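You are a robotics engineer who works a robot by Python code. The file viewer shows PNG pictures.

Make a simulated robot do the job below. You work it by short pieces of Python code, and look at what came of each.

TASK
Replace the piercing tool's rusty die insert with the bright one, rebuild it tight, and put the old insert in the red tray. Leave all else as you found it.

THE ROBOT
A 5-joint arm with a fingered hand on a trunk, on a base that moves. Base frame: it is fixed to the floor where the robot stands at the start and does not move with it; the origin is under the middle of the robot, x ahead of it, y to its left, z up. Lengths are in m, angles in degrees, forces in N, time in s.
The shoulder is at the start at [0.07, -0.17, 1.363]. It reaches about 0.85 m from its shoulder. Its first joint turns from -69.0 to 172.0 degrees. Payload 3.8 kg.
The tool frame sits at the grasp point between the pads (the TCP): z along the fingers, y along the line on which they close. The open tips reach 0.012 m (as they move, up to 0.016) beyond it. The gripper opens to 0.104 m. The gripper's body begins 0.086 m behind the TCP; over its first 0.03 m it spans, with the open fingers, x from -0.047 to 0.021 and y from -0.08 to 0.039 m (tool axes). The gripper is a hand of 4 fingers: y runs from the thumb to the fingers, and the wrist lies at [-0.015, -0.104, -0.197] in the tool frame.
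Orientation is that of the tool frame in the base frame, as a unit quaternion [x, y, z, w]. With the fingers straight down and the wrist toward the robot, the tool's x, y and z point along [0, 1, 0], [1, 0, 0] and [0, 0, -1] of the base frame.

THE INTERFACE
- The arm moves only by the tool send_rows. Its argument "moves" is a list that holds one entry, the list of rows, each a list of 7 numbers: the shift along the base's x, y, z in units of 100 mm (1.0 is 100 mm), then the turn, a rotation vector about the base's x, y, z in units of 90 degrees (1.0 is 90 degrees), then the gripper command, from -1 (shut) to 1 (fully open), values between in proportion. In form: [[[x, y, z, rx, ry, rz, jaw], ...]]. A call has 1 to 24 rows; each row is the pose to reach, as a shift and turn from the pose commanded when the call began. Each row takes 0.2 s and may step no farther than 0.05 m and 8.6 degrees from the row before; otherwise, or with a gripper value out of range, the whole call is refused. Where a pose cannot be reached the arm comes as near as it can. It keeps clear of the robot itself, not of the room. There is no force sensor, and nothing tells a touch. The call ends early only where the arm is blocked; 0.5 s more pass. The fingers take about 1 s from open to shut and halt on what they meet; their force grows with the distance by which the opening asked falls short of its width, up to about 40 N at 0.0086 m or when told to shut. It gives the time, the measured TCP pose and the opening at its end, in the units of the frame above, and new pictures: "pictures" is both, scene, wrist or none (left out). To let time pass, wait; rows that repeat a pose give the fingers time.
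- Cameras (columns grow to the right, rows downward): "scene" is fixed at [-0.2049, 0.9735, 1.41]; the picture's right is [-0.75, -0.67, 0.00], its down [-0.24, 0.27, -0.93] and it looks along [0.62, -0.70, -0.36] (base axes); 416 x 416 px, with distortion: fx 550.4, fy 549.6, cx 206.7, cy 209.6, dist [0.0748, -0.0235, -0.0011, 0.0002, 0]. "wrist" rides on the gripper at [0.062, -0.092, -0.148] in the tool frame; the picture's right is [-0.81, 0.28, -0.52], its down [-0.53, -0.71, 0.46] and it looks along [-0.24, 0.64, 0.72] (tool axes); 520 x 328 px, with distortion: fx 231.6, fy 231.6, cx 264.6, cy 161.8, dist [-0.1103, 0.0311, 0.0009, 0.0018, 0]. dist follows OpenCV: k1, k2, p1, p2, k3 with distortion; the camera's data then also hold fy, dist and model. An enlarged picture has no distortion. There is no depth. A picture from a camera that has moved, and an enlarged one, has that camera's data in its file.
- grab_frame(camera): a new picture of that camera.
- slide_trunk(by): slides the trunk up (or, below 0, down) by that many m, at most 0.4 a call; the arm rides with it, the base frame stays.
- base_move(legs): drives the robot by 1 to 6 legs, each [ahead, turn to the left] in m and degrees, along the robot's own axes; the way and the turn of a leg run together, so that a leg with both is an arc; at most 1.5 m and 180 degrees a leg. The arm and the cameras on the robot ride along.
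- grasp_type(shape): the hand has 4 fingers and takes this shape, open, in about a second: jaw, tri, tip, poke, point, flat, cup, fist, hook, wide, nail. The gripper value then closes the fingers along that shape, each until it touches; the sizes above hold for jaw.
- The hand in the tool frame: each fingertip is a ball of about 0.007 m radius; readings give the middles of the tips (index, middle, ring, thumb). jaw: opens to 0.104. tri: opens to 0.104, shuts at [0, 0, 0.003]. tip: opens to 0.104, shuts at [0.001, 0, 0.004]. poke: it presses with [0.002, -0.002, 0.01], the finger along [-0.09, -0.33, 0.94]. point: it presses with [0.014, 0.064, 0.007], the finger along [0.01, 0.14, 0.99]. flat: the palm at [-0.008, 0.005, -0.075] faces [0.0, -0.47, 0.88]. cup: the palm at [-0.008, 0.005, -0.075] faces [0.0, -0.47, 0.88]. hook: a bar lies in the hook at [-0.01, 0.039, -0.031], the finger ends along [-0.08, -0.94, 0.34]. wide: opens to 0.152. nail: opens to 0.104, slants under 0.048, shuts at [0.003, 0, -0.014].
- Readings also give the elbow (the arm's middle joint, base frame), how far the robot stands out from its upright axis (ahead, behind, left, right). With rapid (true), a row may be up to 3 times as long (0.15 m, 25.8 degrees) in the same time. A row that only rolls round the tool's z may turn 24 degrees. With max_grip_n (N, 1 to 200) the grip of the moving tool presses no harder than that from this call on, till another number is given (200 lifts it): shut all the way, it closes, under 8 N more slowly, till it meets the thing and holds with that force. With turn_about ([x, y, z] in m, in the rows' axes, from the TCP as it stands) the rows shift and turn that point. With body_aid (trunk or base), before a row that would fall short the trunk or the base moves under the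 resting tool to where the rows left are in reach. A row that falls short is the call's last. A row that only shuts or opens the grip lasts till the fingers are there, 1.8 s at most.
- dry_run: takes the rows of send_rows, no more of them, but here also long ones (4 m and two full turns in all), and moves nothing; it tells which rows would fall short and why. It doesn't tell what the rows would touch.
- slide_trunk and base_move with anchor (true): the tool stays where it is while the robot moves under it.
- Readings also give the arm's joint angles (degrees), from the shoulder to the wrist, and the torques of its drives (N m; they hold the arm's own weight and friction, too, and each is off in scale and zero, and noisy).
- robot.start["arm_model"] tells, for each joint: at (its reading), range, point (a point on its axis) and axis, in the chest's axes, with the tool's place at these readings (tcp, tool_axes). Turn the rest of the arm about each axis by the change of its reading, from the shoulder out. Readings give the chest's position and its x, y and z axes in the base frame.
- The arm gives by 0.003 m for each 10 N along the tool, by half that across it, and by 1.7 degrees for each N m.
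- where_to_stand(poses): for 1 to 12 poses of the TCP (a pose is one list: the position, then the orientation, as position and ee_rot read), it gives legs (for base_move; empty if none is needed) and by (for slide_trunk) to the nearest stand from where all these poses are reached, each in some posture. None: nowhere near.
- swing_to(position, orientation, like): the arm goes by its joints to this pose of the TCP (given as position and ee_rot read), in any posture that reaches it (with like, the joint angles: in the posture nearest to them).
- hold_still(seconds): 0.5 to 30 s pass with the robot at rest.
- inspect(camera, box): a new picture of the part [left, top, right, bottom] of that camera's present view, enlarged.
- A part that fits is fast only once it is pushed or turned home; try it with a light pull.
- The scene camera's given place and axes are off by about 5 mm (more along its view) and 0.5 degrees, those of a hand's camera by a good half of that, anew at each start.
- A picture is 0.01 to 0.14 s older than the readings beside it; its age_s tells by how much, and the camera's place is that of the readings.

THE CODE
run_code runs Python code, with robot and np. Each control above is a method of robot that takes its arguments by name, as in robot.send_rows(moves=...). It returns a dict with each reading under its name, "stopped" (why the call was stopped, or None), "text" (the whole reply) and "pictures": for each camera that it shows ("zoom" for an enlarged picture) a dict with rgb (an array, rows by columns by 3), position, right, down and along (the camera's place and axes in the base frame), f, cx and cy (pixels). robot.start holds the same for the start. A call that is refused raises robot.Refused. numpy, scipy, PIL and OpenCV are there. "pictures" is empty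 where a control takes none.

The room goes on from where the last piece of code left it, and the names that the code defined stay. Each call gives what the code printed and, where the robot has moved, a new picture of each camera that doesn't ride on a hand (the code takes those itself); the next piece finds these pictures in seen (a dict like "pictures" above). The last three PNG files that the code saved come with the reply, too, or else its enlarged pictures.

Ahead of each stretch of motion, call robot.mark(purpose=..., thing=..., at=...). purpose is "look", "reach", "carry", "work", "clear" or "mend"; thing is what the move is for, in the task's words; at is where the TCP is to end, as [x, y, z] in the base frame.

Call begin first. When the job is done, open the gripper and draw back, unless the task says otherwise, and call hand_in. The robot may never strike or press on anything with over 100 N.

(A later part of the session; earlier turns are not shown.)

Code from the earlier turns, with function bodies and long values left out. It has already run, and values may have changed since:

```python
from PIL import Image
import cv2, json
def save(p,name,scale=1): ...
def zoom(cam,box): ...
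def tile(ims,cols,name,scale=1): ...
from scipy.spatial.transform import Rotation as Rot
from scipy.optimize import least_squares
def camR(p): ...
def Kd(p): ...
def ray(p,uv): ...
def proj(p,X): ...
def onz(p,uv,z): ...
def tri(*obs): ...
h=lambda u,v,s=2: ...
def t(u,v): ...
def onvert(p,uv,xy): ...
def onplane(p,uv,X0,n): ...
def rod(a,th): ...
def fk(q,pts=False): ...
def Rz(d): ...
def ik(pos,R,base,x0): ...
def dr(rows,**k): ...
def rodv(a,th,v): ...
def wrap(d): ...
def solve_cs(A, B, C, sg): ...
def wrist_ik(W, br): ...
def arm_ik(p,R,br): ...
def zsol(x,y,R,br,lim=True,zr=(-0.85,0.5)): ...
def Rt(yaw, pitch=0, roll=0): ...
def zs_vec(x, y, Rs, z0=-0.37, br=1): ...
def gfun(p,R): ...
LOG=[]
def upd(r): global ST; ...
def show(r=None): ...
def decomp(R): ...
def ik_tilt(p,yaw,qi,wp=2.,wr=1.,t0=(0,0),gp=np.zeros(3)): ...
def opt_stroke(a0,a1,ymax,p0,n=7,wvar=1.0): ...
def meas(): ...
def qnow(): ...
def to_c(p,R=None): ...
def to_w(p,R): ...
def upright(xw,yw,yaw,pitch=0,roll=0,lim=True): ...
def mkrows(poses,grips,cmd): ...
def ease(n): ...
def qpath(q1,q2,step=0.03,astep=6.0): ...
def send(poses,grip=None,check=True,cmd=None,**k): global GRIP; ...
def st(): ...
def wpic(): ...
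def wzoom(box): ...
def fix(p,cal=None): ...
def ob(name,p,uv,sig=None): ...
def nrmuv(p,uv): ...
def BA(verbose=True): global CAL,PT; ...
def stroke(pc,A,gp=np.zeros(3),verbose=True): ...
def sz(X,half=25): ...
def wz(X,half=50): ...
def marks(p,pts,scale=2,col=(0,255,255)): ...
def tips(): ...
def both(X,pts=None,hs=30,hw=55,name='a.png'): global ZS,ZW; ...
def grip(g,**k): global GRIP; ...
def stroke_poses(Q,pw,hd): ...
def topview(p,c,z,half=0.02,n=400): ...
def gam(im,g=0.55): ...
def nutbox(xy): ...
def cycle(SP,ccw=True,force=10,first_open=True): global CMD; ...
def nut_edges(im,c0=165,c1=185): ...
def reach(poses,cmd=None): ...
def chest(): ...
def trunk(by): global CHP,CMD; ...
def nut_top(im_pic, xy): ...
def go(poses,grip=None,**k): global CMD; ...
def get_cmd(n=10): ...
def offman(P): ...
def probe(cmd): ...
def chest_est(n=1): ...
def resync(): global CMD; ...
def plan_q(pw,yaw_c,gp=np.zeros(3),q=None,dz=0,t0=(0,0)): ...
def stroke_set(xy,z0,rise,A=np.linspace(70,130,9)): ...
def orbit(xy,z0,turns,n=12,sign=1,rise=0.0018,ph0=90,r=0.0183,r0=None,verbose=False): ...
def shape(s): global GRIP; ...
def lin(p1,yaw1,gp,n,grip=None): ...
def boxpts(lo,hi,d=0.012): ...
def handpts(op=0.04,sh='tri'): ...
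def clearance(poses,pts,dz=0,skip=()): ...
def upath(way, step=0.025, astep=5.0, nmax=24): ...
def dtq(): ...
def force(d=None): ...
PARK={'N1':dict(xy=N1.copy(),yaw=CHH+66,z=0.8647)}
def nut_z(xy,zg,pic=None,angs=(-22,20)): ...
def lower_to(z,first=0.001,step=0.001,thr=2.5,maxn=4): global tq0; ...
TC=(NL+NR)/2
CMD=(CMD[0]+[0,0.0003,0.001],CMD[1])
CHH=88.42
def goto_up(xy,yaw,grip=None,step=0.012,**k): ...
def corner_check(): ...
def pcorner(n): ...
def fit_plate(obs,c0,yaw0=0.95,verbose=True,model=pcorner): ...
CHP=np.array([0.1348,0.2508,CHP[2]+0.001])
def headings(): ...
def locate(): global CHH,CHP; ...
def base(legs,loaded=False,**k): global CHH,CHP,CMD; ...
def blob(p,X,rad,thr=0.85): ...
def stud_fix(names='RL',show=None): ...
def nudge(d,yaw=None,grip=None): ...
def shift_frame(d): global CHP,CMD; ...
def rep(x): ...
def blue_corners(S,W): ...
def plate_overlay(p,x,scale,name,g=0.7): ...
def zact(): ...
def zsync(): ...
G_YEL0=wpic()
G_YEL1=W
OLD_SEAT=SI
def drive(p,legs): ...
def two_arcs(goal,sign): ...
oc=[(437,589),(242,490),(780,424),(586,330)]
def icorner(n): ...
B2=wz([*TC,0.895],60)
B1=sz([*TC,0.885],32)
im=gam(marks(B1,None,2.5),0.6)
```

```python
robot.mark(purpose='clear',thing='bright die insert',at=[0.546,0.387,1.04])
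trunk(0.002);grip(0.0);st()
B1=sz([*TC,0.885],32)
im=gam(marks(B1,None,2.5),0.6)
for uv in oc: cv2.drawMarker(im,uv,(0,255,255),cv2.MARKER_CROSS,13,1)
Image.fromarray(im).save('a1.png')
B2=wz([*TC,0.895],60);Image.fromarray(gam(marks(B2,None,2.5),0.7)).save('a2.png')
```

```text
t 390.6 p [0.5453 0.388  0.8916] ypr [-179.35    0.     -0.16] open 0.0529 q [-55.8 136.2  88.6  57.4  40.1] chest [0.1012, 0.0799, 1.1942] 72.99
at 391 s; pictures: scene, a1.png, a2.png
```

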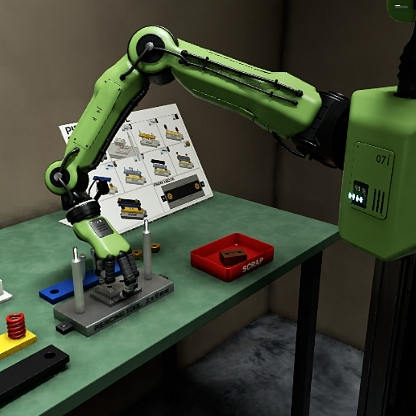

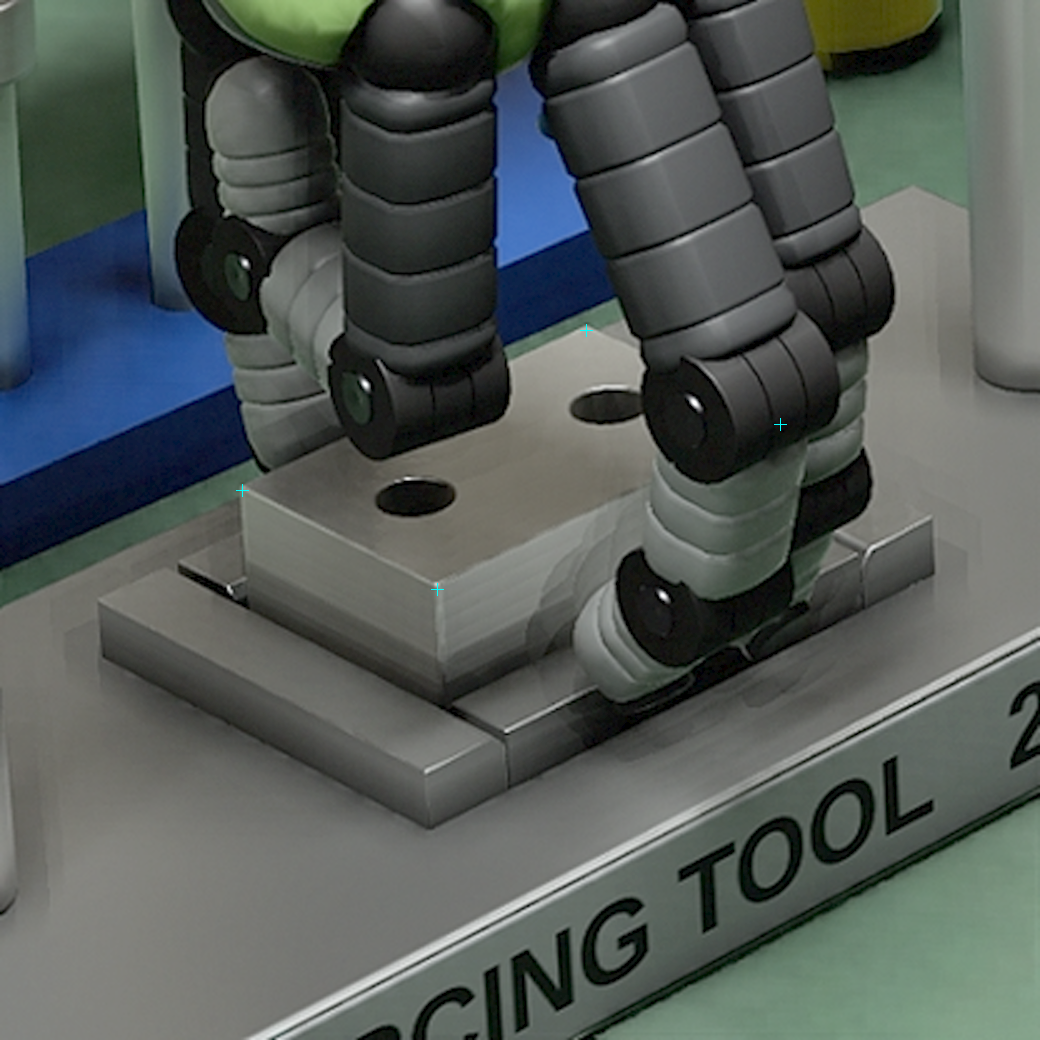

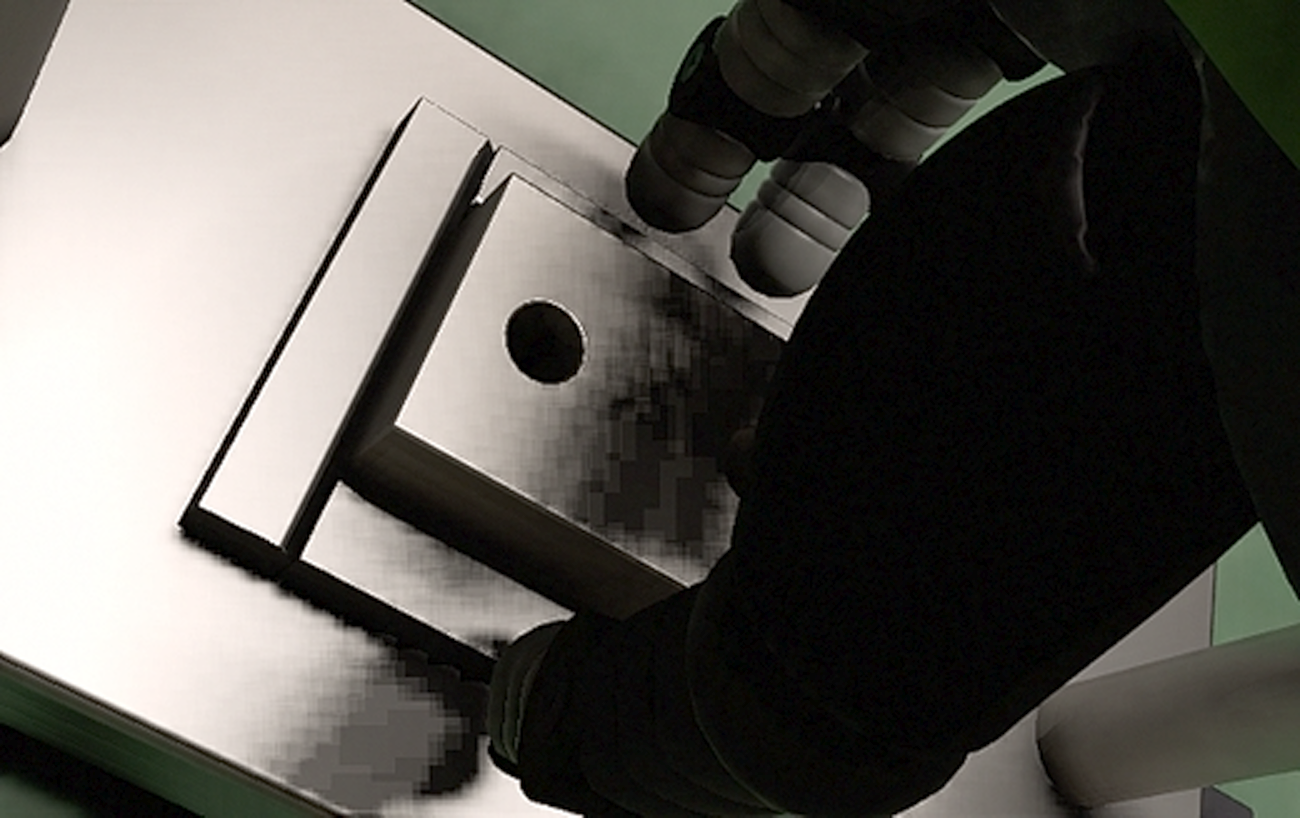

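```python
zsync();trunk(1.035-CMD[0][2]);zsync();st()
B1=sz([*TC,0.885],32);NEW_SEAT=B1
tile([gam(marks(OLD_SEAT,None,2),0.6)[200:720],gam(marks(B1,None,2),0.6)[200:720]],1,'a1.png')
print(drive((CHP[0],CHP[1],CHH),[[0.147,16]])[-1])
card=zoom('scene',[55,100,215,240]);save(card,'card.png',2.4)
```

```text
t 392.5 p [0.5455 0.3869 1.0337] ypr [-179.35   -0.08   -0.24] open 0.0529 q [-55.8 136.1  88.6  57.4  40. ] chest [0.1006, 0.0801, 1.3373] 72.99 
[ 0.1247  0.2233 88.9851]
at 392 s; pictures: scene, a1.png, card.png
```

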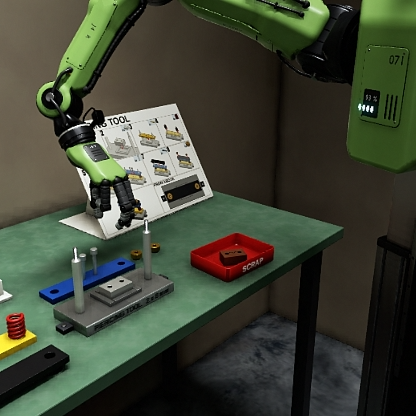

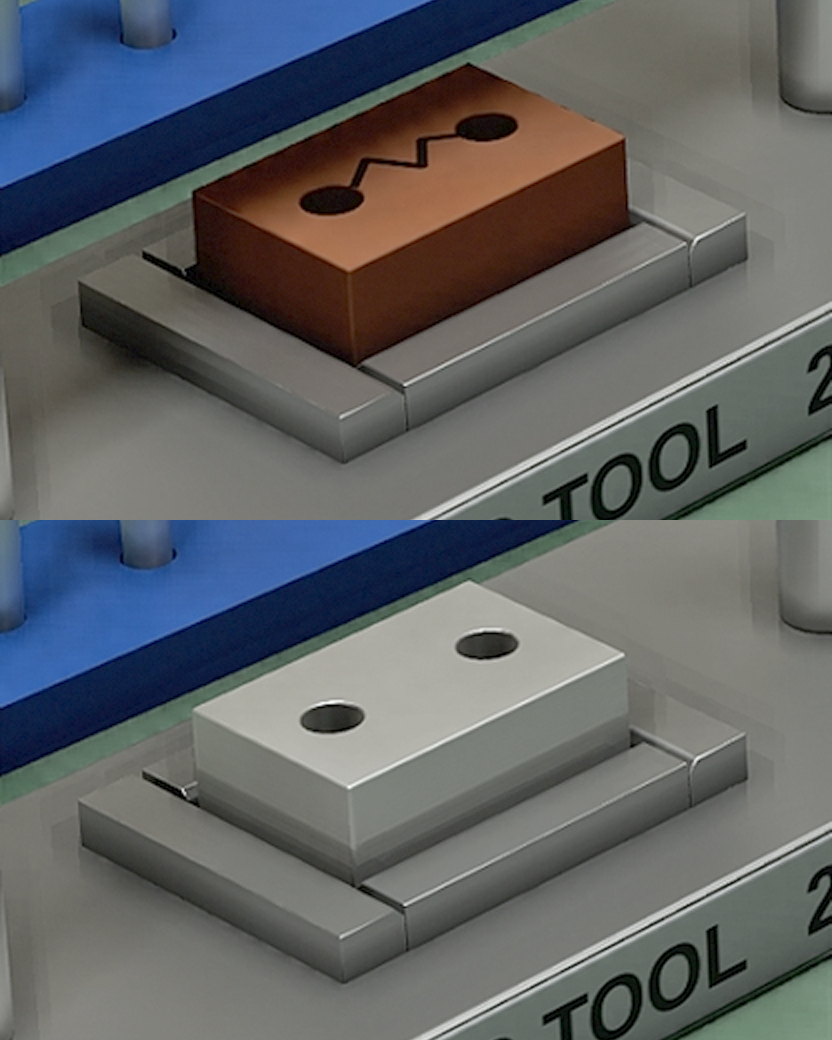

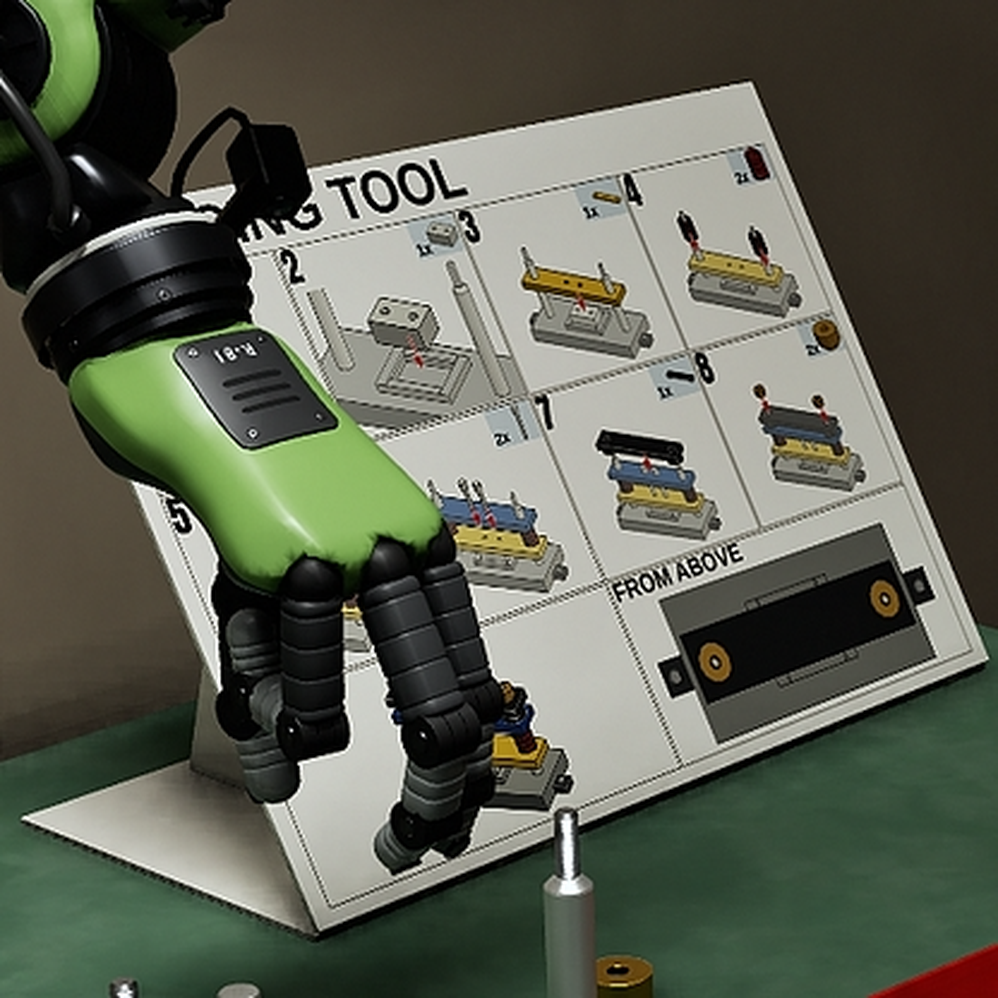

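```python
robot.mark(purpose='reach',thing='yellow stripper plate with springs',at=[0.572,0.664,0.8615])
base([[0.148,16]]);st()
P=upath([(0.5722,0.6635,181.0)],step=0.025)
print(len(P),P[-1][0],clearance(P,handpts(0.07)))
```

```text
headings [89.01 89.08 89.  ] est [0.1241 0.2207 1.3373] chest [0.126  0.2179 1.3363] CHP [0.1249 0.2198 1.337 ]
resync: dp [-0.0015 -0.001  -0.0005] drot [ 0.15  0.06 -0.05] off [ 0.0007 -0.0003] chest est-CHP [-0.0007  0.0008  0.0003] [ 0.0011 -0.0019 -0.0007]
t 394.0 p [0.4653 0.6392 1.035 ] ypr [-163.33    0.05   -0.32] open 0.0529 q [-55.7 136.2  88.7  57.4  40.1] chest [0.126, 0.2179, 1.3363] 89.03 
5 [0.5722 0.6635 1.0752] ((0.1186, 'yelpark', 0), np.float64(0.1731))
at 394 s; pictures: scene
```

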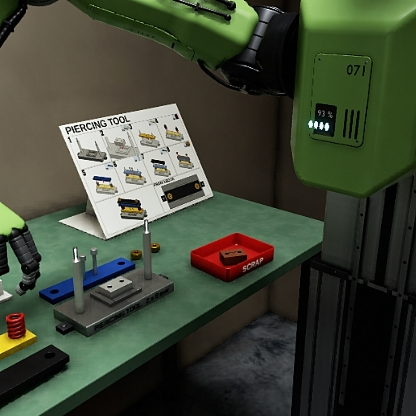

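```python
go(P,grip=0.3);zsync();trunk(0.885-CMD[0][2]);zsync();st()
Y0=PARK['yellow']['img'];print(Y0['rgb'].shape,Y0['tool'][0],PARK['yellow'].keys())
Y1=wpic()
tile([gam(marks(Y0,None,1040/Y0['rgb'].shape[1]),0.7),gam(marks(Y1,None,2),0.7)],1,'a1.png')
```

```text
t 398.8 p [0.5717 0.6667 0.884 ] ypr [-179.11    0.16    0.  ] open 0.0688 q [-55.6 127.9  67.6  71.9  48. ] chest [0.1235, 0.2227, 1.1482] 89.03 
(328, 520, 3) [0.5712 0.6641 0.8619] dict_keys(['img', 'meas'])
at 399 s; pictures: scene, a1.png
```

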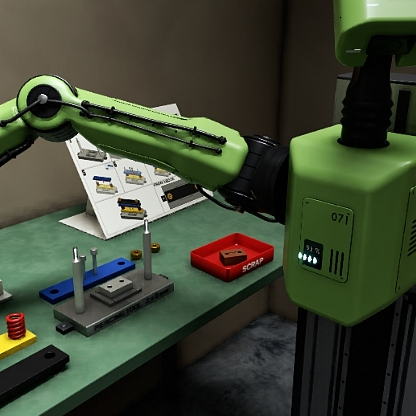

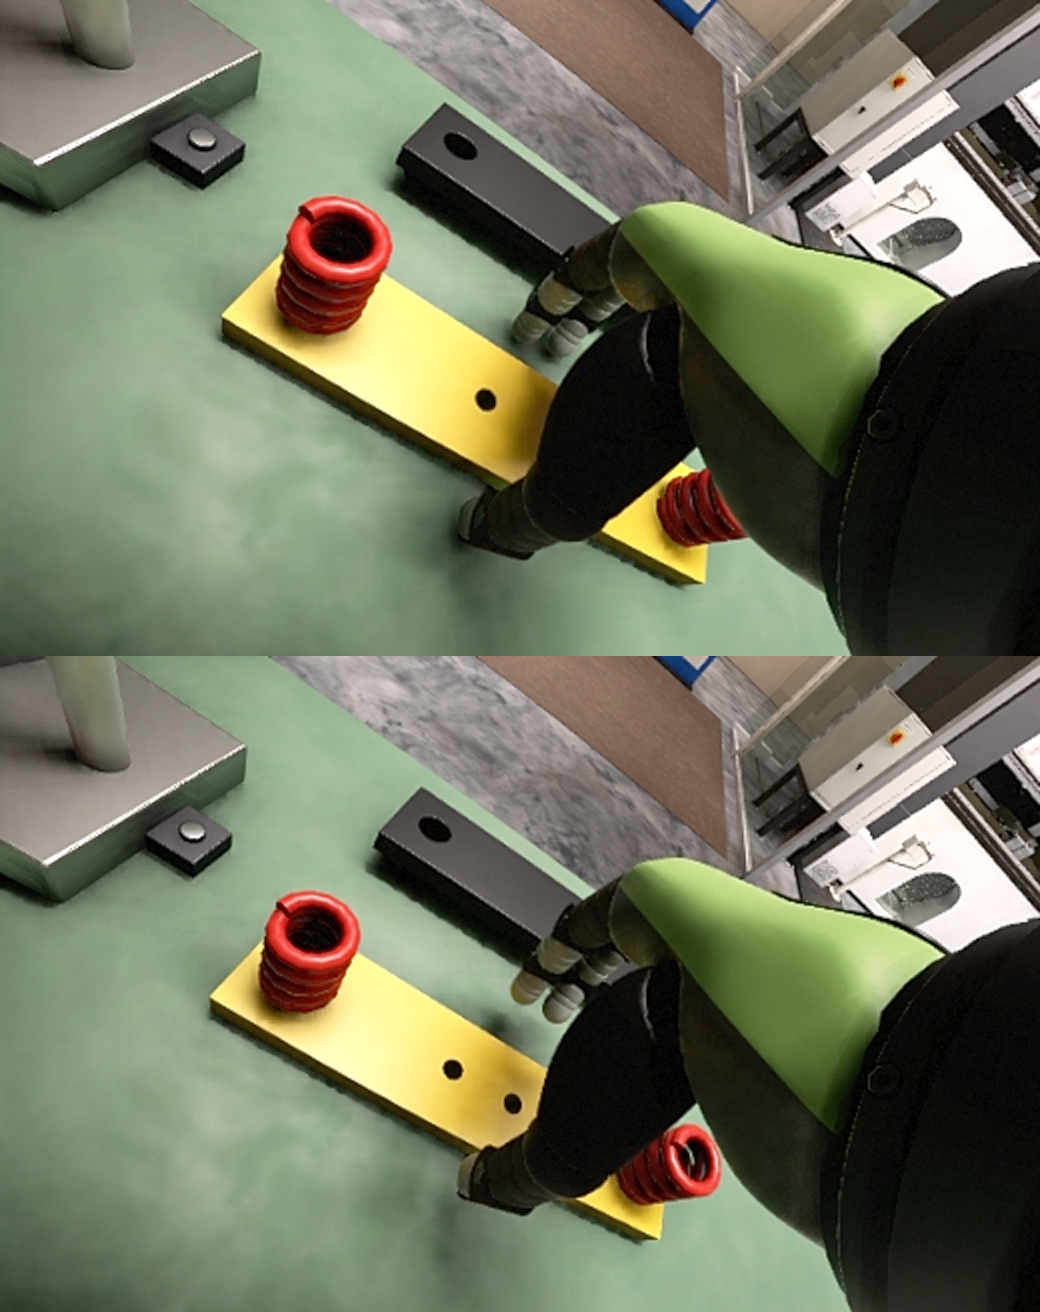

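```python
def dark_blob(p,uv,r=8):
    g=p['rgb'].astype(float)[...,:2].sum(2);u0,v0=int(round(uv[0])),int(round(uv[1]));sub=g[v0-r:v0+r+1,u0-r:u0+r+1]
    bg=np.percentile(sub,80);lo=sub.min();w=np.clip((bg-sub)/(bg-lo),0,1);w[w<0.35]=0
    V,U=np.mgrid[v0-r:v0+r+1,u0-r:u0+r+1];return np.array([(w*U).sum(),(w*V).sum()])/w.sum()
zt=0.8615
for nm,p_,pts in (('Y0',Y0,[h(223,316),h(706,582),dark_blob(Y0,h(486,399))]),('Y1',Y1,[h(211,995-656),h(661,1238-656),dark_blob(Y1,h(453,1069-656)),dark_blob(Y1,h(513,1104-656))])):
    print(nm,p_['tool'][0]);
    for uv in pts: X=onz(fix(p_),uv,zt);print('  ',X.round(4),(X-p_['tool'][0]).round(4))
print(CMD[0],zact())
ZY=wz([0.572,0.665,0.8615],110);Image.fromarray(gam(marks(ZY,None,2.5),0.7)).save('a2.png')
ZS=zoom('scene',[0,300,70,370]);save(ZS,'a1.png',2.2)
```

```text
Y0 [0.5712 0.6641 0.8619]
   [0.5991 0.5596 0.8615] [ 0.0279 -0.1045 -0.0004]
   [0.5954 0.7695 0.8615] [ 0.0242  0.1054 -0.0004]
   [0.5741 0.6484 0.8615] [ 0.0029 -0.0157 -0.0004]
Y1 [0.5717 0.6667 0.884 ]
   [0.5983 0.5593 0.8615] [ 0.0266 -0.1074 -0.0225]
   [0.5958 0.7711 0.8615] [ 0.0241  0.1044 -0.0225]
   [0.574  0.6493 0.8615] [ 0.0023 -0.0174 -0.0225]
   [0.5735 0.6794 0.8615] [ 0.0018  0.0127 -0.0225]
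[0.5722 0.6635 0.8862] 0.884226401904422
at 399 s; pictures: a2.png, a1.png
```

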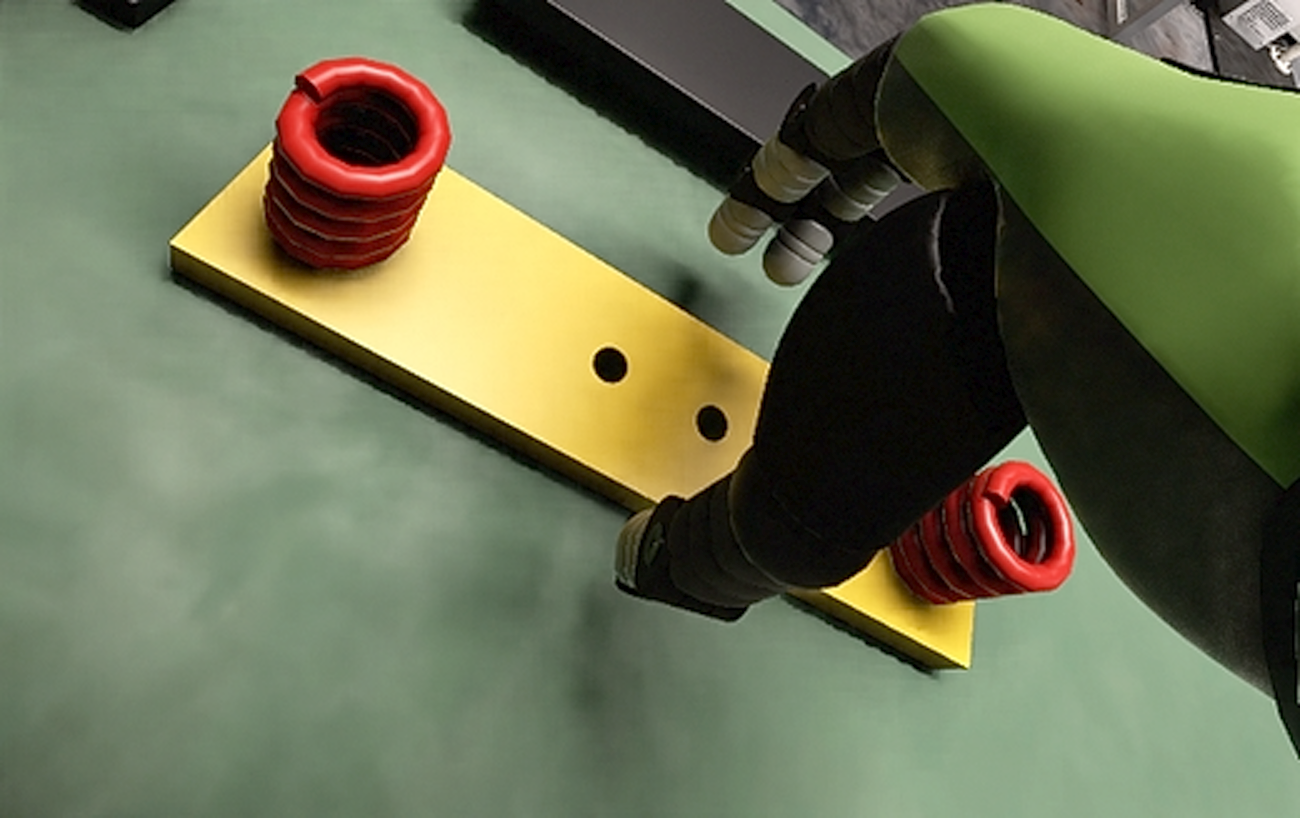

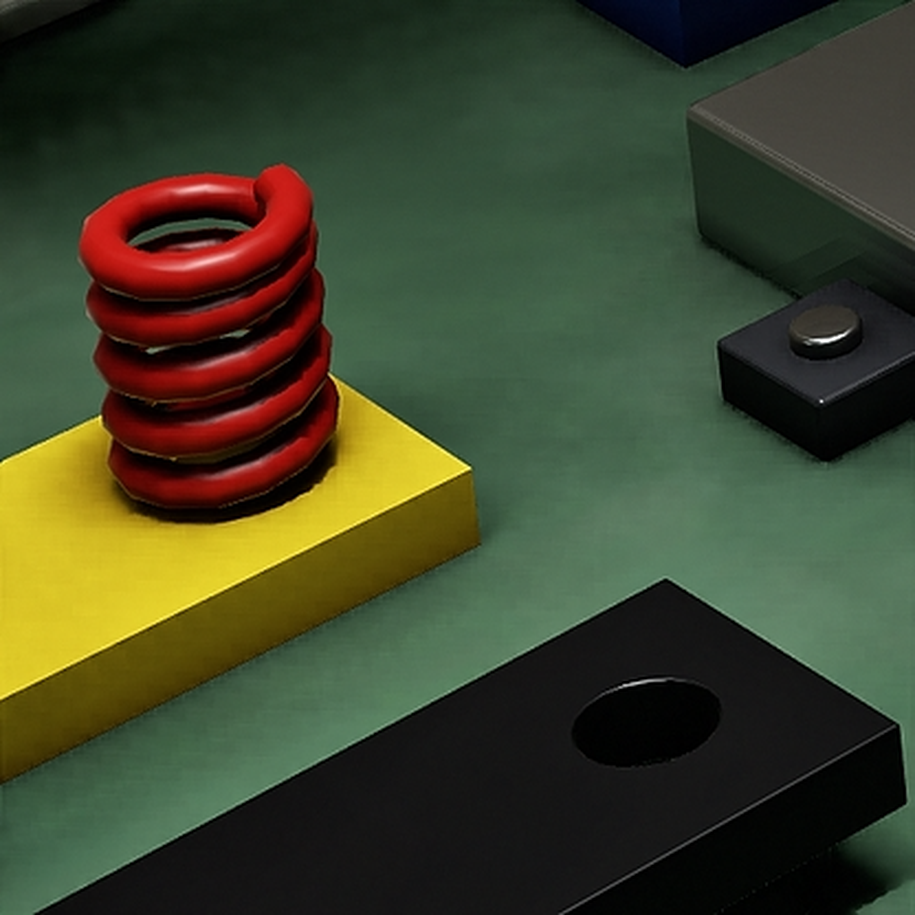

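```python
nudge([0.0002,-0.0017],181.0);zsync();trunk(0.8622-zact());st();print(zact())
Y2=wpic()
for uv in [dark_blob(Y2,proj(fix(Y2),[0.574,0.649,zt]))]:
    X=onz(fix(Y2),uv,Y2['tool'][0][2]+0.8615-zact());print(uv,(X-Y2['tool'][0]).round(4),dark_blob(Y0,h(486,399)))
tile([gam(marks(Y0,None,2),0.7),gam(marks(Y2,None,2),0.7)],1,'a1.png')
```

```text
t 400.2 p [0.5717 0.666  0.8626] ypr [-179.11    0.16    0.  ] open 0.0688 q [-55.7 127.8  67.5  71.9  47.8] chest [0.1239, 0.2222, 1.1282] 89.03 
0.8631496651302385
[238.5311 197.7681] [ 0.0013 -0.0165 -0.0016] [242.5248 199.5486]
at 400 s; pictures: scene, a1.png
```

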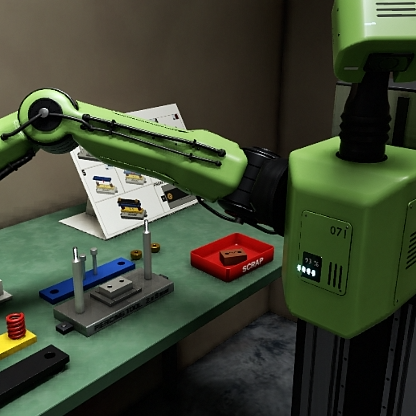

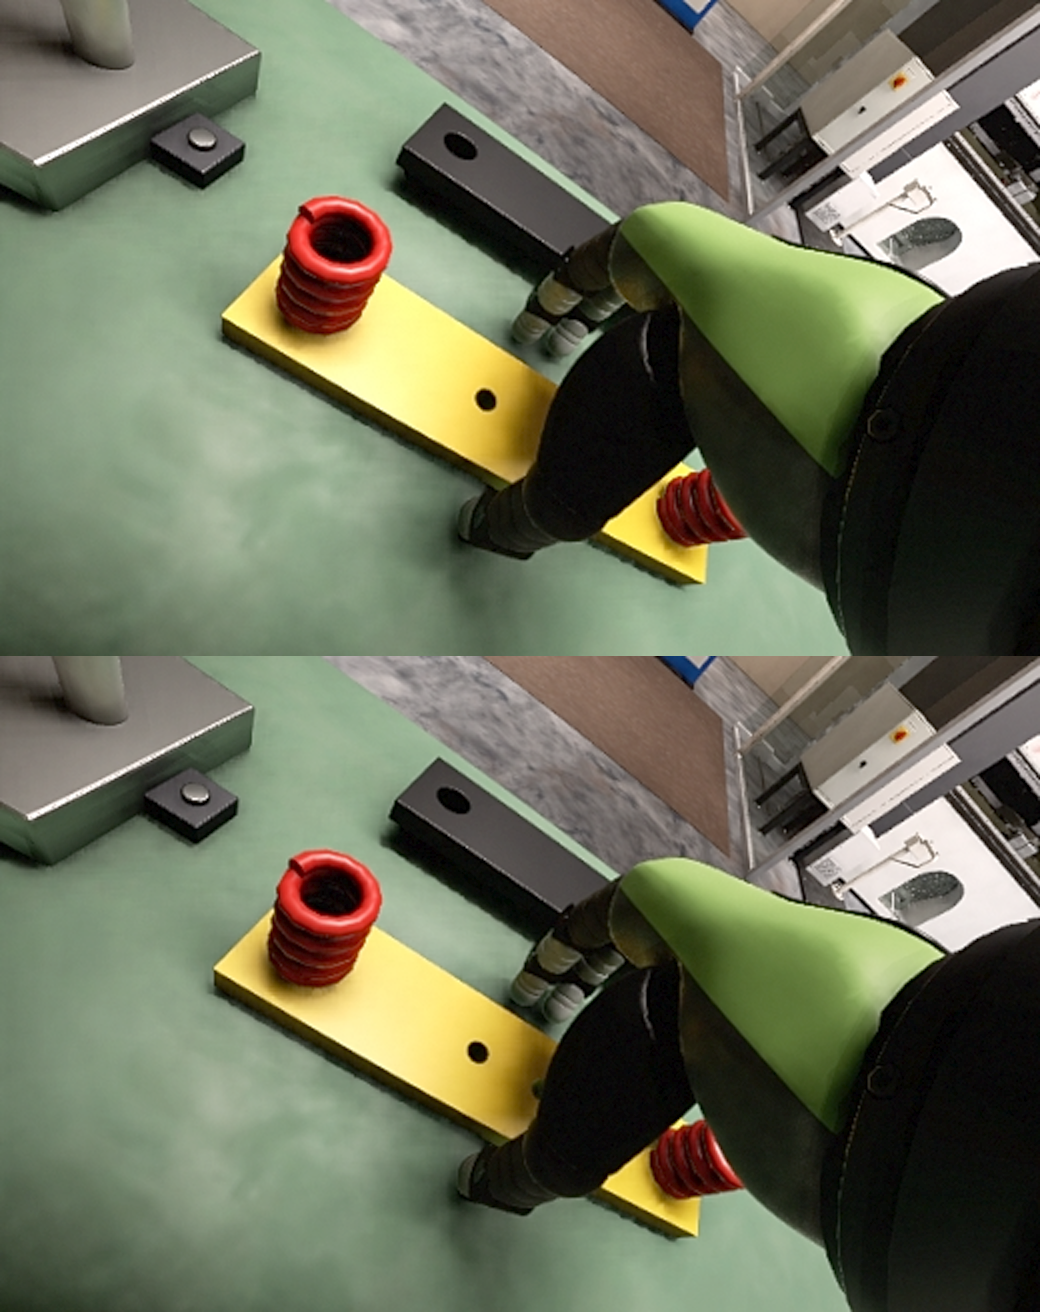

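```python
def relshift(A,B,feats,win=15):
    # feats: (uv in A, z); returns the shift of the hand from A to B (base frame)
    ga,gb=[cv2.cvtColor(np.ascontiguousarray(p['rgb']),cv2.COLOR_RGB2GRAY) for p in (A,B)]
    ua=np.array([f[0] for f in feats],np.float32)
    ub,ok,err=cv2.calcOpticalFlowPyrLK(ga,gb,ua,None,winSize=(win,win),maxLevel=2)
    fa=fix(A);X=np.array([onz(fa,u,f[1]) for u,f in zip(ua,feats)])
    def res(v):
        q=dict(fa);Rr=Rot.from_rotvec([0,0,v[3]]).as_matrix();t=A['tool'][0]
        q['position']=t+Rr@(fa['position']-t)+v[:3]
        for k in('right','down','along'): q[k]=Rr@fa[k]
        return (proj(q,X)-ub).ravel()
    s=least_squares(res,np.zeros(4),x_scale=1e-3)
    print('flow',(ub-ua).round(1).tolist(),'res',np.abs(s.fun).max().round(2),'shift',s.x[:3].round(4),'yaw',np.degrees(s.x[3]).round(2))
    return s.x
FY=[(h(486,399),zt),(h(223,316),zt),(h(706,582),zt),(h(202,138),0.862),(h(460,146),0.873),(h(305,212),0.902),(h(36,163),0.872)]
relshift(Y0,Y2,FY);
```

```text
flow [[-4.099999904632568, -1.7999999523162842], [-3.700000047683716, -1.5], [-3.700000047683716, -1.899999976158142], [-3.0999999046325684, -0.4000000059604645], [-3.200000047683716, -0.8999999761581421], [-5.199999809265137, -1.399999976158142], [-3.4000000953674316, -0.8999999761581421]] res 0.53 shift [0.0005 0.0029 0.0019] yaw -0.08
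at 400 s; pictures: none, as the robot has not moved
```

```python
for k,v in list(globals().items()):
    if isinstance(v,dict) and 'rgb' in v and 'tool' in v:
        print(k,v['rgb'].shape,v['tool'][0],np.round(decomp(v['tool'][1]),1),round(v['f']))
```

```text
W0 (328, 520, 3) [ 0.4939 -0.342   1.028 ] [-0.  -0.1  0.1] 232
zw (327, 520, 3) [ 0.4939 -0.342   1.028 ] [-0.  -0.1  0.1] 1100
W1 (328, 520, 3) [0.4819 0.4852 1.0989] [88.5 -0.1  0.2] 232
z1 (327, 520, 3) [0.4819 0.4852 1.0989] [88.5 -0.1  0.2] 764
z2 (327, 520, 3) [0.4819 0.4852 1.0989] [88.5 -0.1  0.2] 720
W2 (328, 520, 3) [0.5461 0.47   1.2623] [-179.9    0.1   -0.1] 232
z4 (327, 520, 3) [0.5461 0.47   1.2623] [-179.9    0.1   -0.1] 669
W3 (328, 520, 3) [0.5477 0.4705 1.0532] [-179.9    0.2    0. ] 232
z5 (327, 520, 3) [0.5477 0.4705 1.0532] [-179.9    0.2    0. ] 649
z6 (327, 520, 3) [0.5477 0.4705 1.0532] [-179.9    0.2    0. ] 524
ZW (327, 520, 3) [0.549  0.3014 1.0067] [172.1   0.2  -0.2] 816
z_ (327, 520, 3) [0.5433 0.3829 0.9655] [-179.2    0.1    0.2] 790
p_ (328, 520, 3) [0.5717 0.6667 0.884 ] [-179.1    0.2    0. ] 232
HN (327, 520, 3) [0.5464 0.4701 1.0467] [168.4  -0.2   0.1] 816
W (328, 520, 3) [0.4908 0.0931 0.9003] [147.7  -0.3  -0.2] 232
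G_BLACK0 (328, 520, 3) [0.5474 0.3865 0.9785] [-179.    -0.2    0.2] 232
G_BLACK1 (328, 520, 3) [0.5488 0.3862 1.0396] [-179.    -0.3    0.3] 232
G_BLUE0 (328, 520, 3) [0.5466 0.3853 0.9573] [-179.2    0.2   -0.2] 232
G_BLUE1 (328, 520, 3) [0.5491 0.3835 1.0297] [-178.9    0.     0. ] 232
G_YEL0 (328, 520, 3) [0.5476 0.3841 0.9054] [-179.2    0.4   -0.1] 232
G_YEL1 (328, 520, 3) [0.5497 0.384  1.0355] [-179.2    0.1    0.1] 232
fw_ (328, 520, 3) [0.4908 0.0931 0.9003] [147.7  -0.3  -0.2] 232
OLD_W (327, 520, 3) [0.5433 0.3829 0.9655] [-179.2    0.1    0.2] 790
OLD_G (327, 520, 3) [0.5472 0.3846 0.8921] [-179.2   -0.1    0.2] 606
NW (327, 520, 3) [ 0.5681 -0.2081  0.9352] [20.9  0.1  0.1] 792
NEW_G (327, 520, 3) [ 0.569  -0.2114  0.9707] [21.  -0.1  0.1] 606
w (328, 520, 3) [0.5423 0.4041 1.0545] [-177.9   -0.1   -0.2] 232
A2 (327, 520, 3) [0.5423 0.4041 1.0545] [-177.9   -0.1   -0.2] 731
B2 (327, 520, 3) [0.5453 0.388  0.8916] [-179.4    0.    -0.2] 606
Y0 (328, 520, 3) [0.5712 0.6641 0.8619] [-179.    -0.1   -0.2] 232
Y1 (328, 520, 3) [0.5717 0.6667 0.884 ] [-179.1    0.2    0. ] 232
ZY (327, 520, 3) [0.5717 0.6667 0.884 ] [-179.1    0.2    0. ] 313
Y2 (328, 520, 3) [0.5717 0.666  0.8626] [-179.1    0.2    0. ] 232
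at 400 s; pictures: none, as the robot has not moved
```

```python
FP=FY[:3]+[FY[5]]
def feat(A,B,feats):
    ga,gb=[cv2.cvtColor(np.ascontiguousarray(p['rgb']),cv2.COLOR_RGB2GRAY) for p in (A,B)]
    ua=np.array([f[0] for f in feats],np.float32)
    ub,ok,err=cv2.calcOpticalFlowPyrLK(ga,gb,ua,None,winSize=(11,11),maxLevel=1);return ub
for nm in ('Y0','G_YEL0','G_YEL1','Y2'):
    p_=globals()[nm];print(nm,dark_blob(p_,h(484,399),9).round(2))
tile([gam(marks(G_YEL0,None,2),0.7),gam(marks(G_YEL1,None,2),0.7)],1,'a1.png')
```

```text
Y0 [242.56 199.56]
G_YEL0 [245.81 198.15]
G_YEL1 [245.12 198.81]
Y2 [238.49 197.79]
at 400 s; pictures: a1.png
```

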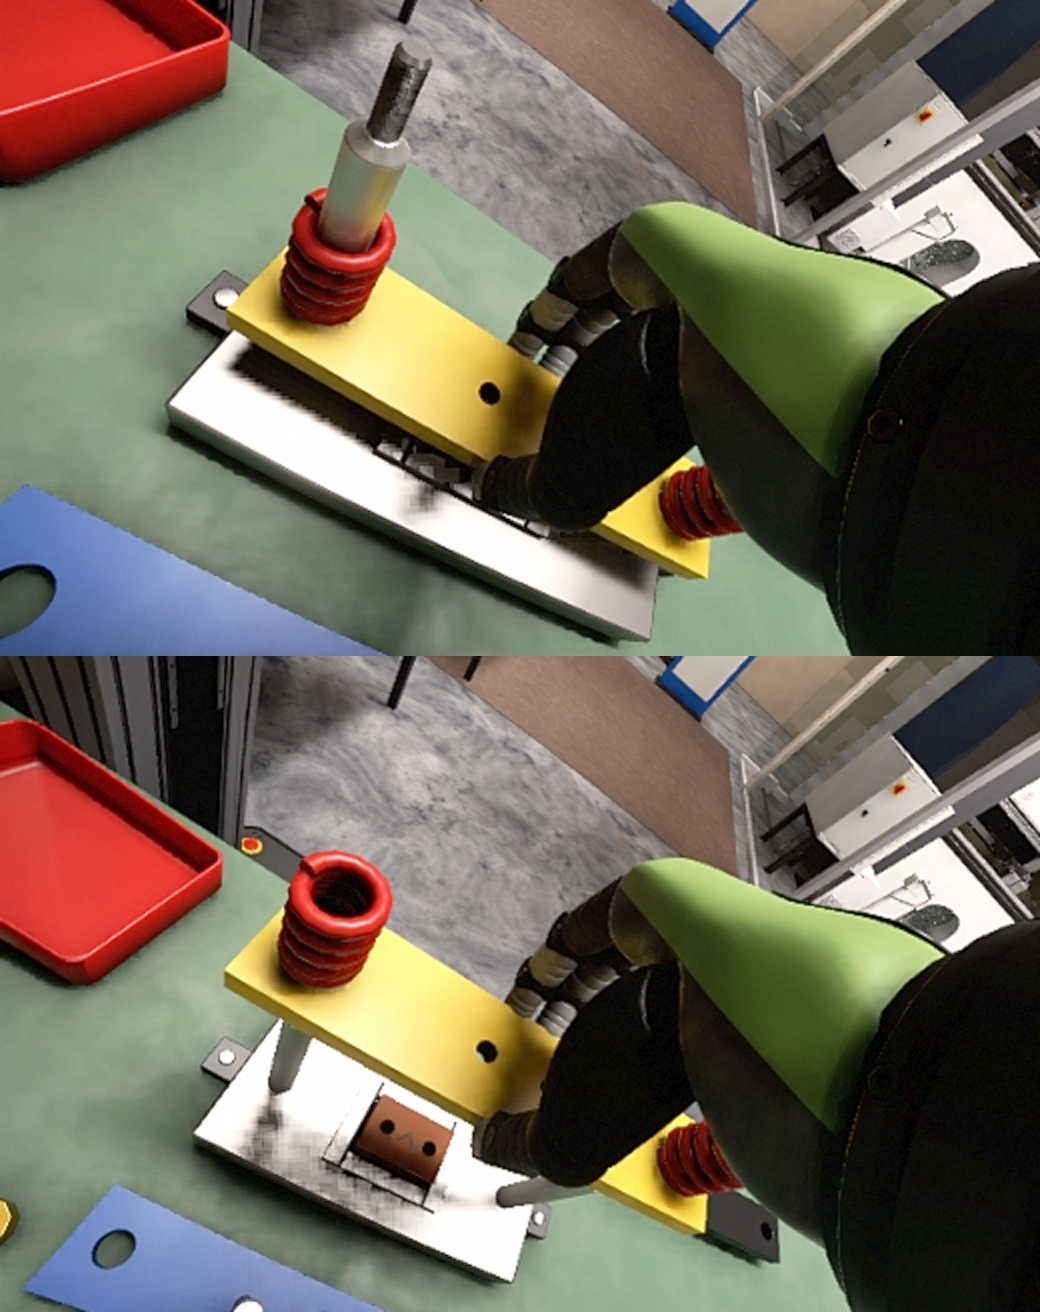

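```python
def plate_in_tool(p,pts,names,free_tilt=False):
    f=fix(p);t,R=p['tool'];R0=R@Rt(180,0,0).T  # plate axes if it lay square in the hand
    M={'BR':pcorner('BR'),'BL':pcorner('BL'),'FR':pcorner('FR'),'FL':pcorner('FL'),'hR':np.array([0,-0.015,0]),'hL':np.array([0,0.015,0]),'holeR':pcorner('holeR'),'holeL':pcorner('holeL'),'BRb':pcorner('BRb'),'BLb':pcorner('BLb')}
    X=np.array([M[n] for n in names])
    def res(v):
        Rr=R0@Rot.from_euler('xyz',[v[4],0,v[3]],degrees=True).as_matrix()
        return np.r_[(proj(f,t+R0@v[:3]+X@Rr.T)-np.array(pts)).ravel(),v[4]*(0.01 if free_tilt else 10)]
    s=least_squares(res,np.zeros(5),x_scale=[1e-3]*3+[1,1]);print('centre-TCP',s.x[:3].round(4),'yaw,rx',s.x[3:].round(2),'res',np.abs(s.fun).max().round(2));return s.x
base_pts=[h(486,399),h(223,316),h(706,582)];base_pts[0]=dark_blob(Y0,base_pts[0],6)
for nm in ('Y0','G_YEL0','Y2'):
    p_=globals()[nm];ub=feat(Y0,p_,[(u,0) for u in base_pts]);print(nm,ub.round(1).tolist());plate_in_tool(p_,ub,['hR','BR','BL'])
plate_in_tool(G_YEL0,[h(489,393),h(228,307),h(708,577)],['hR','BR','BL'])
plate_in_tool(G_YEL1,[h(487,395),h(225,316),h(705,578)],['hR','BR','BL']);
```

```text
Y0 [[242.5, 199.5], [111.19999694824219, 157.8000030517578], [352.79998779296875, 290.79998779296875]]
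centre-TCP [ 0.0023 -0.0004 -0.0005] yaw,rx [-0.1   0.01] res 0.42
G_YEL0 [[244.5, 196.39999389648438], [107.69999694824219, 150.0], [354.0, 287.79998779296875]]
centre-TCP [0.0005 0.0004 0.0049] yaw,rx [ 0.05 -0.03] res 1.62
Y2 [[238.39999389648438, 197.6999969482422], [107.5, 156.3000030517578], [349.0, 288.8999938964844]]
centre-TCP [ 0.0018 -0.0016 -0.0001] yaw,rx [-0.04  0.01] res 0.54
centre-TCP [-0.0011  0.0027  0.0015] yaw,rx [-0.21  0.  ] res 0.31
centre-TCP [ 0.0001  0.0021 -0.0004] yaw,rx [0.21 0.01] res 0.98
at 400 s; pictures: none, as the robot has not moved
```

```python
for nm in ('Y0','G_YEL0','G_YEL1','Y1','Y2','G_BLACK0','G_BLUE0','OLD_G'):
    p_=globals()[nm];t,R=p_['tool'];print(nm,((np.array(p_['position'])-t)@R).round(4),(np.array(p_['along'])@R).round(4))
```

```text
Y0 [ 0.0638 -0.0923 -0.1476] [-0.2431  0.6439  0.7254]
G_YEL0 [ 0.0603 -0.0915 -0.1481] [-0.2421  0.6454  0.7246]
G_YEL1 [ 0.0617 -0.0914 -0.148 ] [-0.2455  0.6437  0.7248]
Y1 [ 0.0619 -0.0925 -0.1488] [-0.2456  0.6453  0.7233]
Y2 [ 0.0621 -0.0928 -0.1494] [-0.244   0.646   0.7232]
G_BLACK0 [ 0.0615 -0.0912 -0.148 ] [-0.2433  0.6447  0.7246]
G_BLUE0 [ 0.0618 -0.092  -0.1474] [-0.2436  0.644   0.7253]
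OLD_G [ 0.0619 -0.0909 -0.1493] [-0.2442  0.6442  0.7248]
at 400 s; pictures: none, as the robot has not moved
```

```python
_F=[globals()[n] for n in ('Y0','G_YEL0','G_YEL1','Y1','Y2','G_BLACK0','G_BLACK1','G_BLUE0','G_BLUE1','W0','W1','W2','W3')]
CAMT=np.mean([(np.array(p['position'])-p['tool'][0])@p['tool'][1] for p in _F],0)
CAMR=Rot.from_matrix([p['tool'][1].T@camR(p) for p in _F]).mean().as_matrix();print(CAMT,CAMR.T)
print(np.round(B2['tool'][1].T@camR(B2)-CAMR,3))
def canon(p,pose=None):
    t,R=p['tool'] if pose is None else pose;q=dict(p);q['tool']=(np.array(t),R);q['position']=t+R@CAMT;q['right'],q['down'],q['along']=(R@CAMR).T;return q
N3=['hR','BR','BL']
plate_in_tool(canon(Y0),base_pts,N3)
plate_in_tool(canon(G_YEL0),[h(489,393),h(228,307),h(708,577)],N3)
plate_in_tool(canon(G_YEL1),[h(487,395),h(225,316),h(705,578)],N3,True)
plate_in_tool(canon(Y2),feat(Y0,Y2,[(u,0) for u in base_pts]),N3);
```

```text
[ 0.0621 -0.0921 -0.1482] [[-0.8105  0.2745 -0.5174]
 [-0.5323 -0.7137  0.4552]
 [-0.2444  0.6444  0.7246]]
[[-0.001  0.001  0.001]
 [-0.001  0.001  0.001]
 [ 0.     0.002 -0.001]]
centre-TCP [0.0021 0.0015 0.0002] yaw,rx [-0.14  0.01] res 0.45
centre-TCP [-0.0003  0.0012  0.0016] yaw,rx [-0.4  0. ] res 0.32
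centre-TCP [ 0.0004  0.0013 -0.0006] yaw,rx [0.02 0.45] res 0.82
centre-TCP [ 0.0015 -0.0014 -0.0015] yaw,rx [-0.02  0.01] res 0.58
at 400 s; pictures: none, as the robot has not moved
```

```python
z0=CMD[0][2];nudge([0.0011,-0.0027],181.0);print(CMD[0][2]-z0)
Y3=wpic();v=plate_in_tool(canon(Y3),feat(Y0,Y3,[(u,0) for u in base_pts]),N3);st()
```

```text
-0.005423743056092611
centre-TCP [0.0015 0.0008 0.0004] yaw,rx [-0.01  0.01] res 0.45
t 400.9 p [0.5726 0.6644 0.8624] ypr [-179.19   -0.16   -0.16] open 0.0685 q [-55.9 127.3  67.7  71.7  47.4] chest [0.123, 0.2229, 1.1274] 89.03
at 401 s; pictures: scene
```

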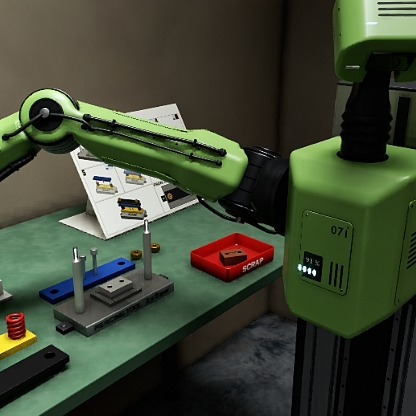

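```python
tq0=np.array(LOG[-2]['joint torques']);print(force(),dtq(),CMD[0],zact(),CHP,chest_est());print(tips().round(4))
print([ (l['time'],l['chest position'][2],l['position'][2]) for l in LOG[-5:]])
```

```text
[-2.3  3.8 10. ] [-5.18 -2.29  1.03 -0.44  0.03] [0.5735 0.6591 0.8588] 0.8609433570784084 [0.1249 0.2198 1.1297] [0.123  0.2244 1.1303]
[[0.5325 0.6552 0.859 ]
 [0.5313 0.6732 0.8587]
 [0.5792 0.6892 0.9186]
 [0.6143 0.6651 0.8599]]
[(396.1, 1.3362, 1.0728), (398.8, 1.1482, 0.884), (399.3, 1.1481, 0.8794), (400.2, 1.1282, 0.8626), (400.9, 1.1274, 0.8624)]
at 401 s; pictures: none, as the robot has not moved
```

```python
trunk(0.0035);print(force(),zact())
Y3=wpic();v=plate_in_tool(canon(Y3),feat(Y0,Y3,[(u,0) for u in base_pts]),N3);st()
```

```text
[-0.4  1.4  2.2] 0.8609899766273731
centre-TCP [ 0.0007  0.0023 -0.0002] yaw,rx [0.09 0.01] res 0.54
t 401.7 p [0.5728 0.6622 0.861 ] ypr [-179.19   -0.24   -0.08] open 0.0687 q [-56.1 127.1  67.8  71.6  47.3] chest [0.1233, 0.2222, 1.1311] 89.03
at 402 s; pictures: scene
```

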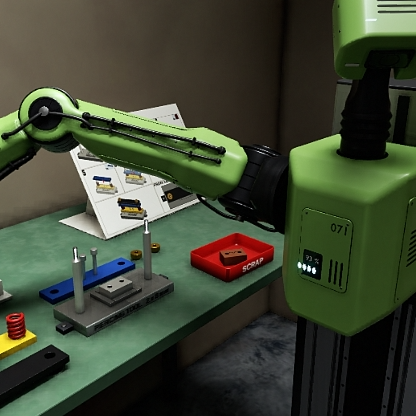

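```python
def fine(d,yaw=None,grip=None,show=True,**k):
    d=np.r_[d,0][:3];y=decomp(CMD[1])[0] if yaw is None else yaw
    P,q=plan_q(CMD[0]+d,wrap(y-CHH))
    if show: print('fine tilt',np.round(decomp(P[1]),2))
    return go([P],grip=grip,**k)
fine([0,0.001,0.0003])
Y3=wpic();v=plate_in_tool(canon(Y3),feat(Y0,Y3,[(u,0) for u in base_pts]),N3);st()
if abs(v[1]-0.0013)<0.0007:
    grip(-1,max_grip_n=25);st();print(np.array(ST['fingertips']))
    Y4=wpic();save(Y4,'a1.png',2)
```

```text
fine tilt [-179.      0.14   -0.2 ]
centre-TCP [ 0.0009  0.0016 -0.0004] yaw,rx [-0.04  0.01] res 0.59
t 402.4 p [0.5725 0.6631 0.8615] ypr [-179.11    0.      0.  ] open 0.0688 q [-56.1 127.4  67.8  71.4  47.3] chest [0.1235, 0.222, 1.1312] 89.03 
t 403.8 p [0.5713 0.6647 0.8621] ypr [-179.03    0.08   -0.24] open 0.0455 q [-56.  127.4  68.   71.2  47.2] chest [0.123, 0.2222, 1.1312] 89.03 
[[ 0.0095  0.0289  0.0038]
 [-0.0077  0.0287  0.0036]
 [-0.0249 -0.0068 -0.0561]
 [ 0.0003 -0.0331  0.0031]]
at 404 s; pictures: scene, a1.png
```

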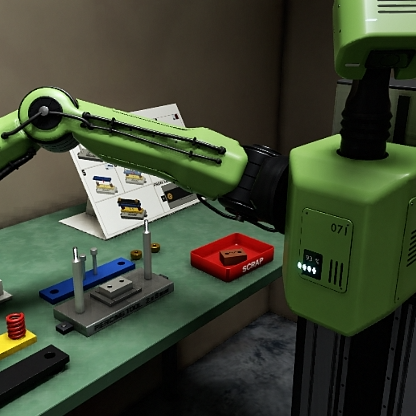

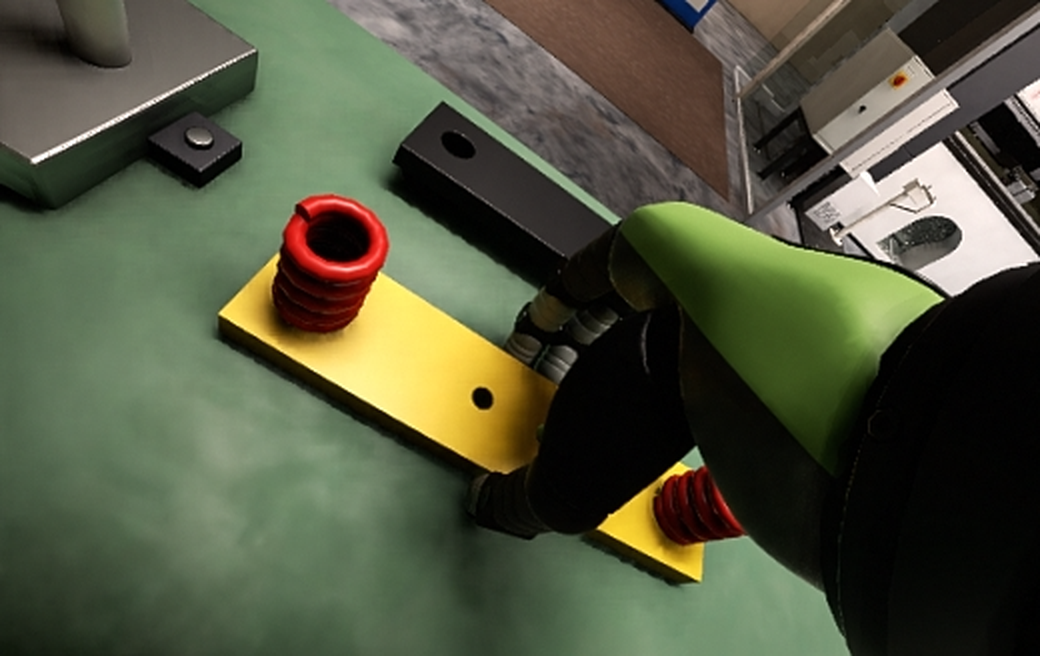

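```python
plate_in_tool(canon(Y4),feat(Y0,Y4,[(u,0) for u in base_pts]),N3)
tq0=np.array(ST['joint torques'])
robot.mark(purpose='carry',thing='yellow stripper plate with springs',at=[0.547,0.384,0.905])
trunk(0.02);st();print(force(),np.array(ST['fingertips']))
Y5=wpic();ub=feat(Y0,Y5,[(u,0) for u in base_pts]);print(ub*2);plate_in_tool(canon(Y5),ub,N3,True);save(Y5,'a1.png',2)
ZS=zoom('scene',[0,290,70,360]);save(ZS,'a2.png',2)
```

```text
centre-TCP [ 0.0017  0.0002 -0.0007] yaw,rx [-0.13  0.  ] res 0.34
t 405.0 p [0.5734 0.6632 0.8803] ypr [-179.03    0.08   -0.24] open 0.0364 q [-56.3 127.3  68.2  70.6  46.9] chest [0.1253, 0.2232, 1.1554] 89.03 
[  3.3  -1.  -17.3] [[ 0.0083  0.0273  0.0039]
 [-0.0078  0.0268  0.0037]
 [-0.0248 -0.0056 -0.0653]
 [-0.0005 -0.0295  0.0031]]
[[481.6339 398.2211]
 [219.2595 317.778 ]
 [700.6513 577.0126]]
centre-TCP [ 0.0013  0.0004 -0.0018] yaw,rx [0.36 0.19] res 0.07
at 405 s; pictures: scene, a1.png, a2.png
```

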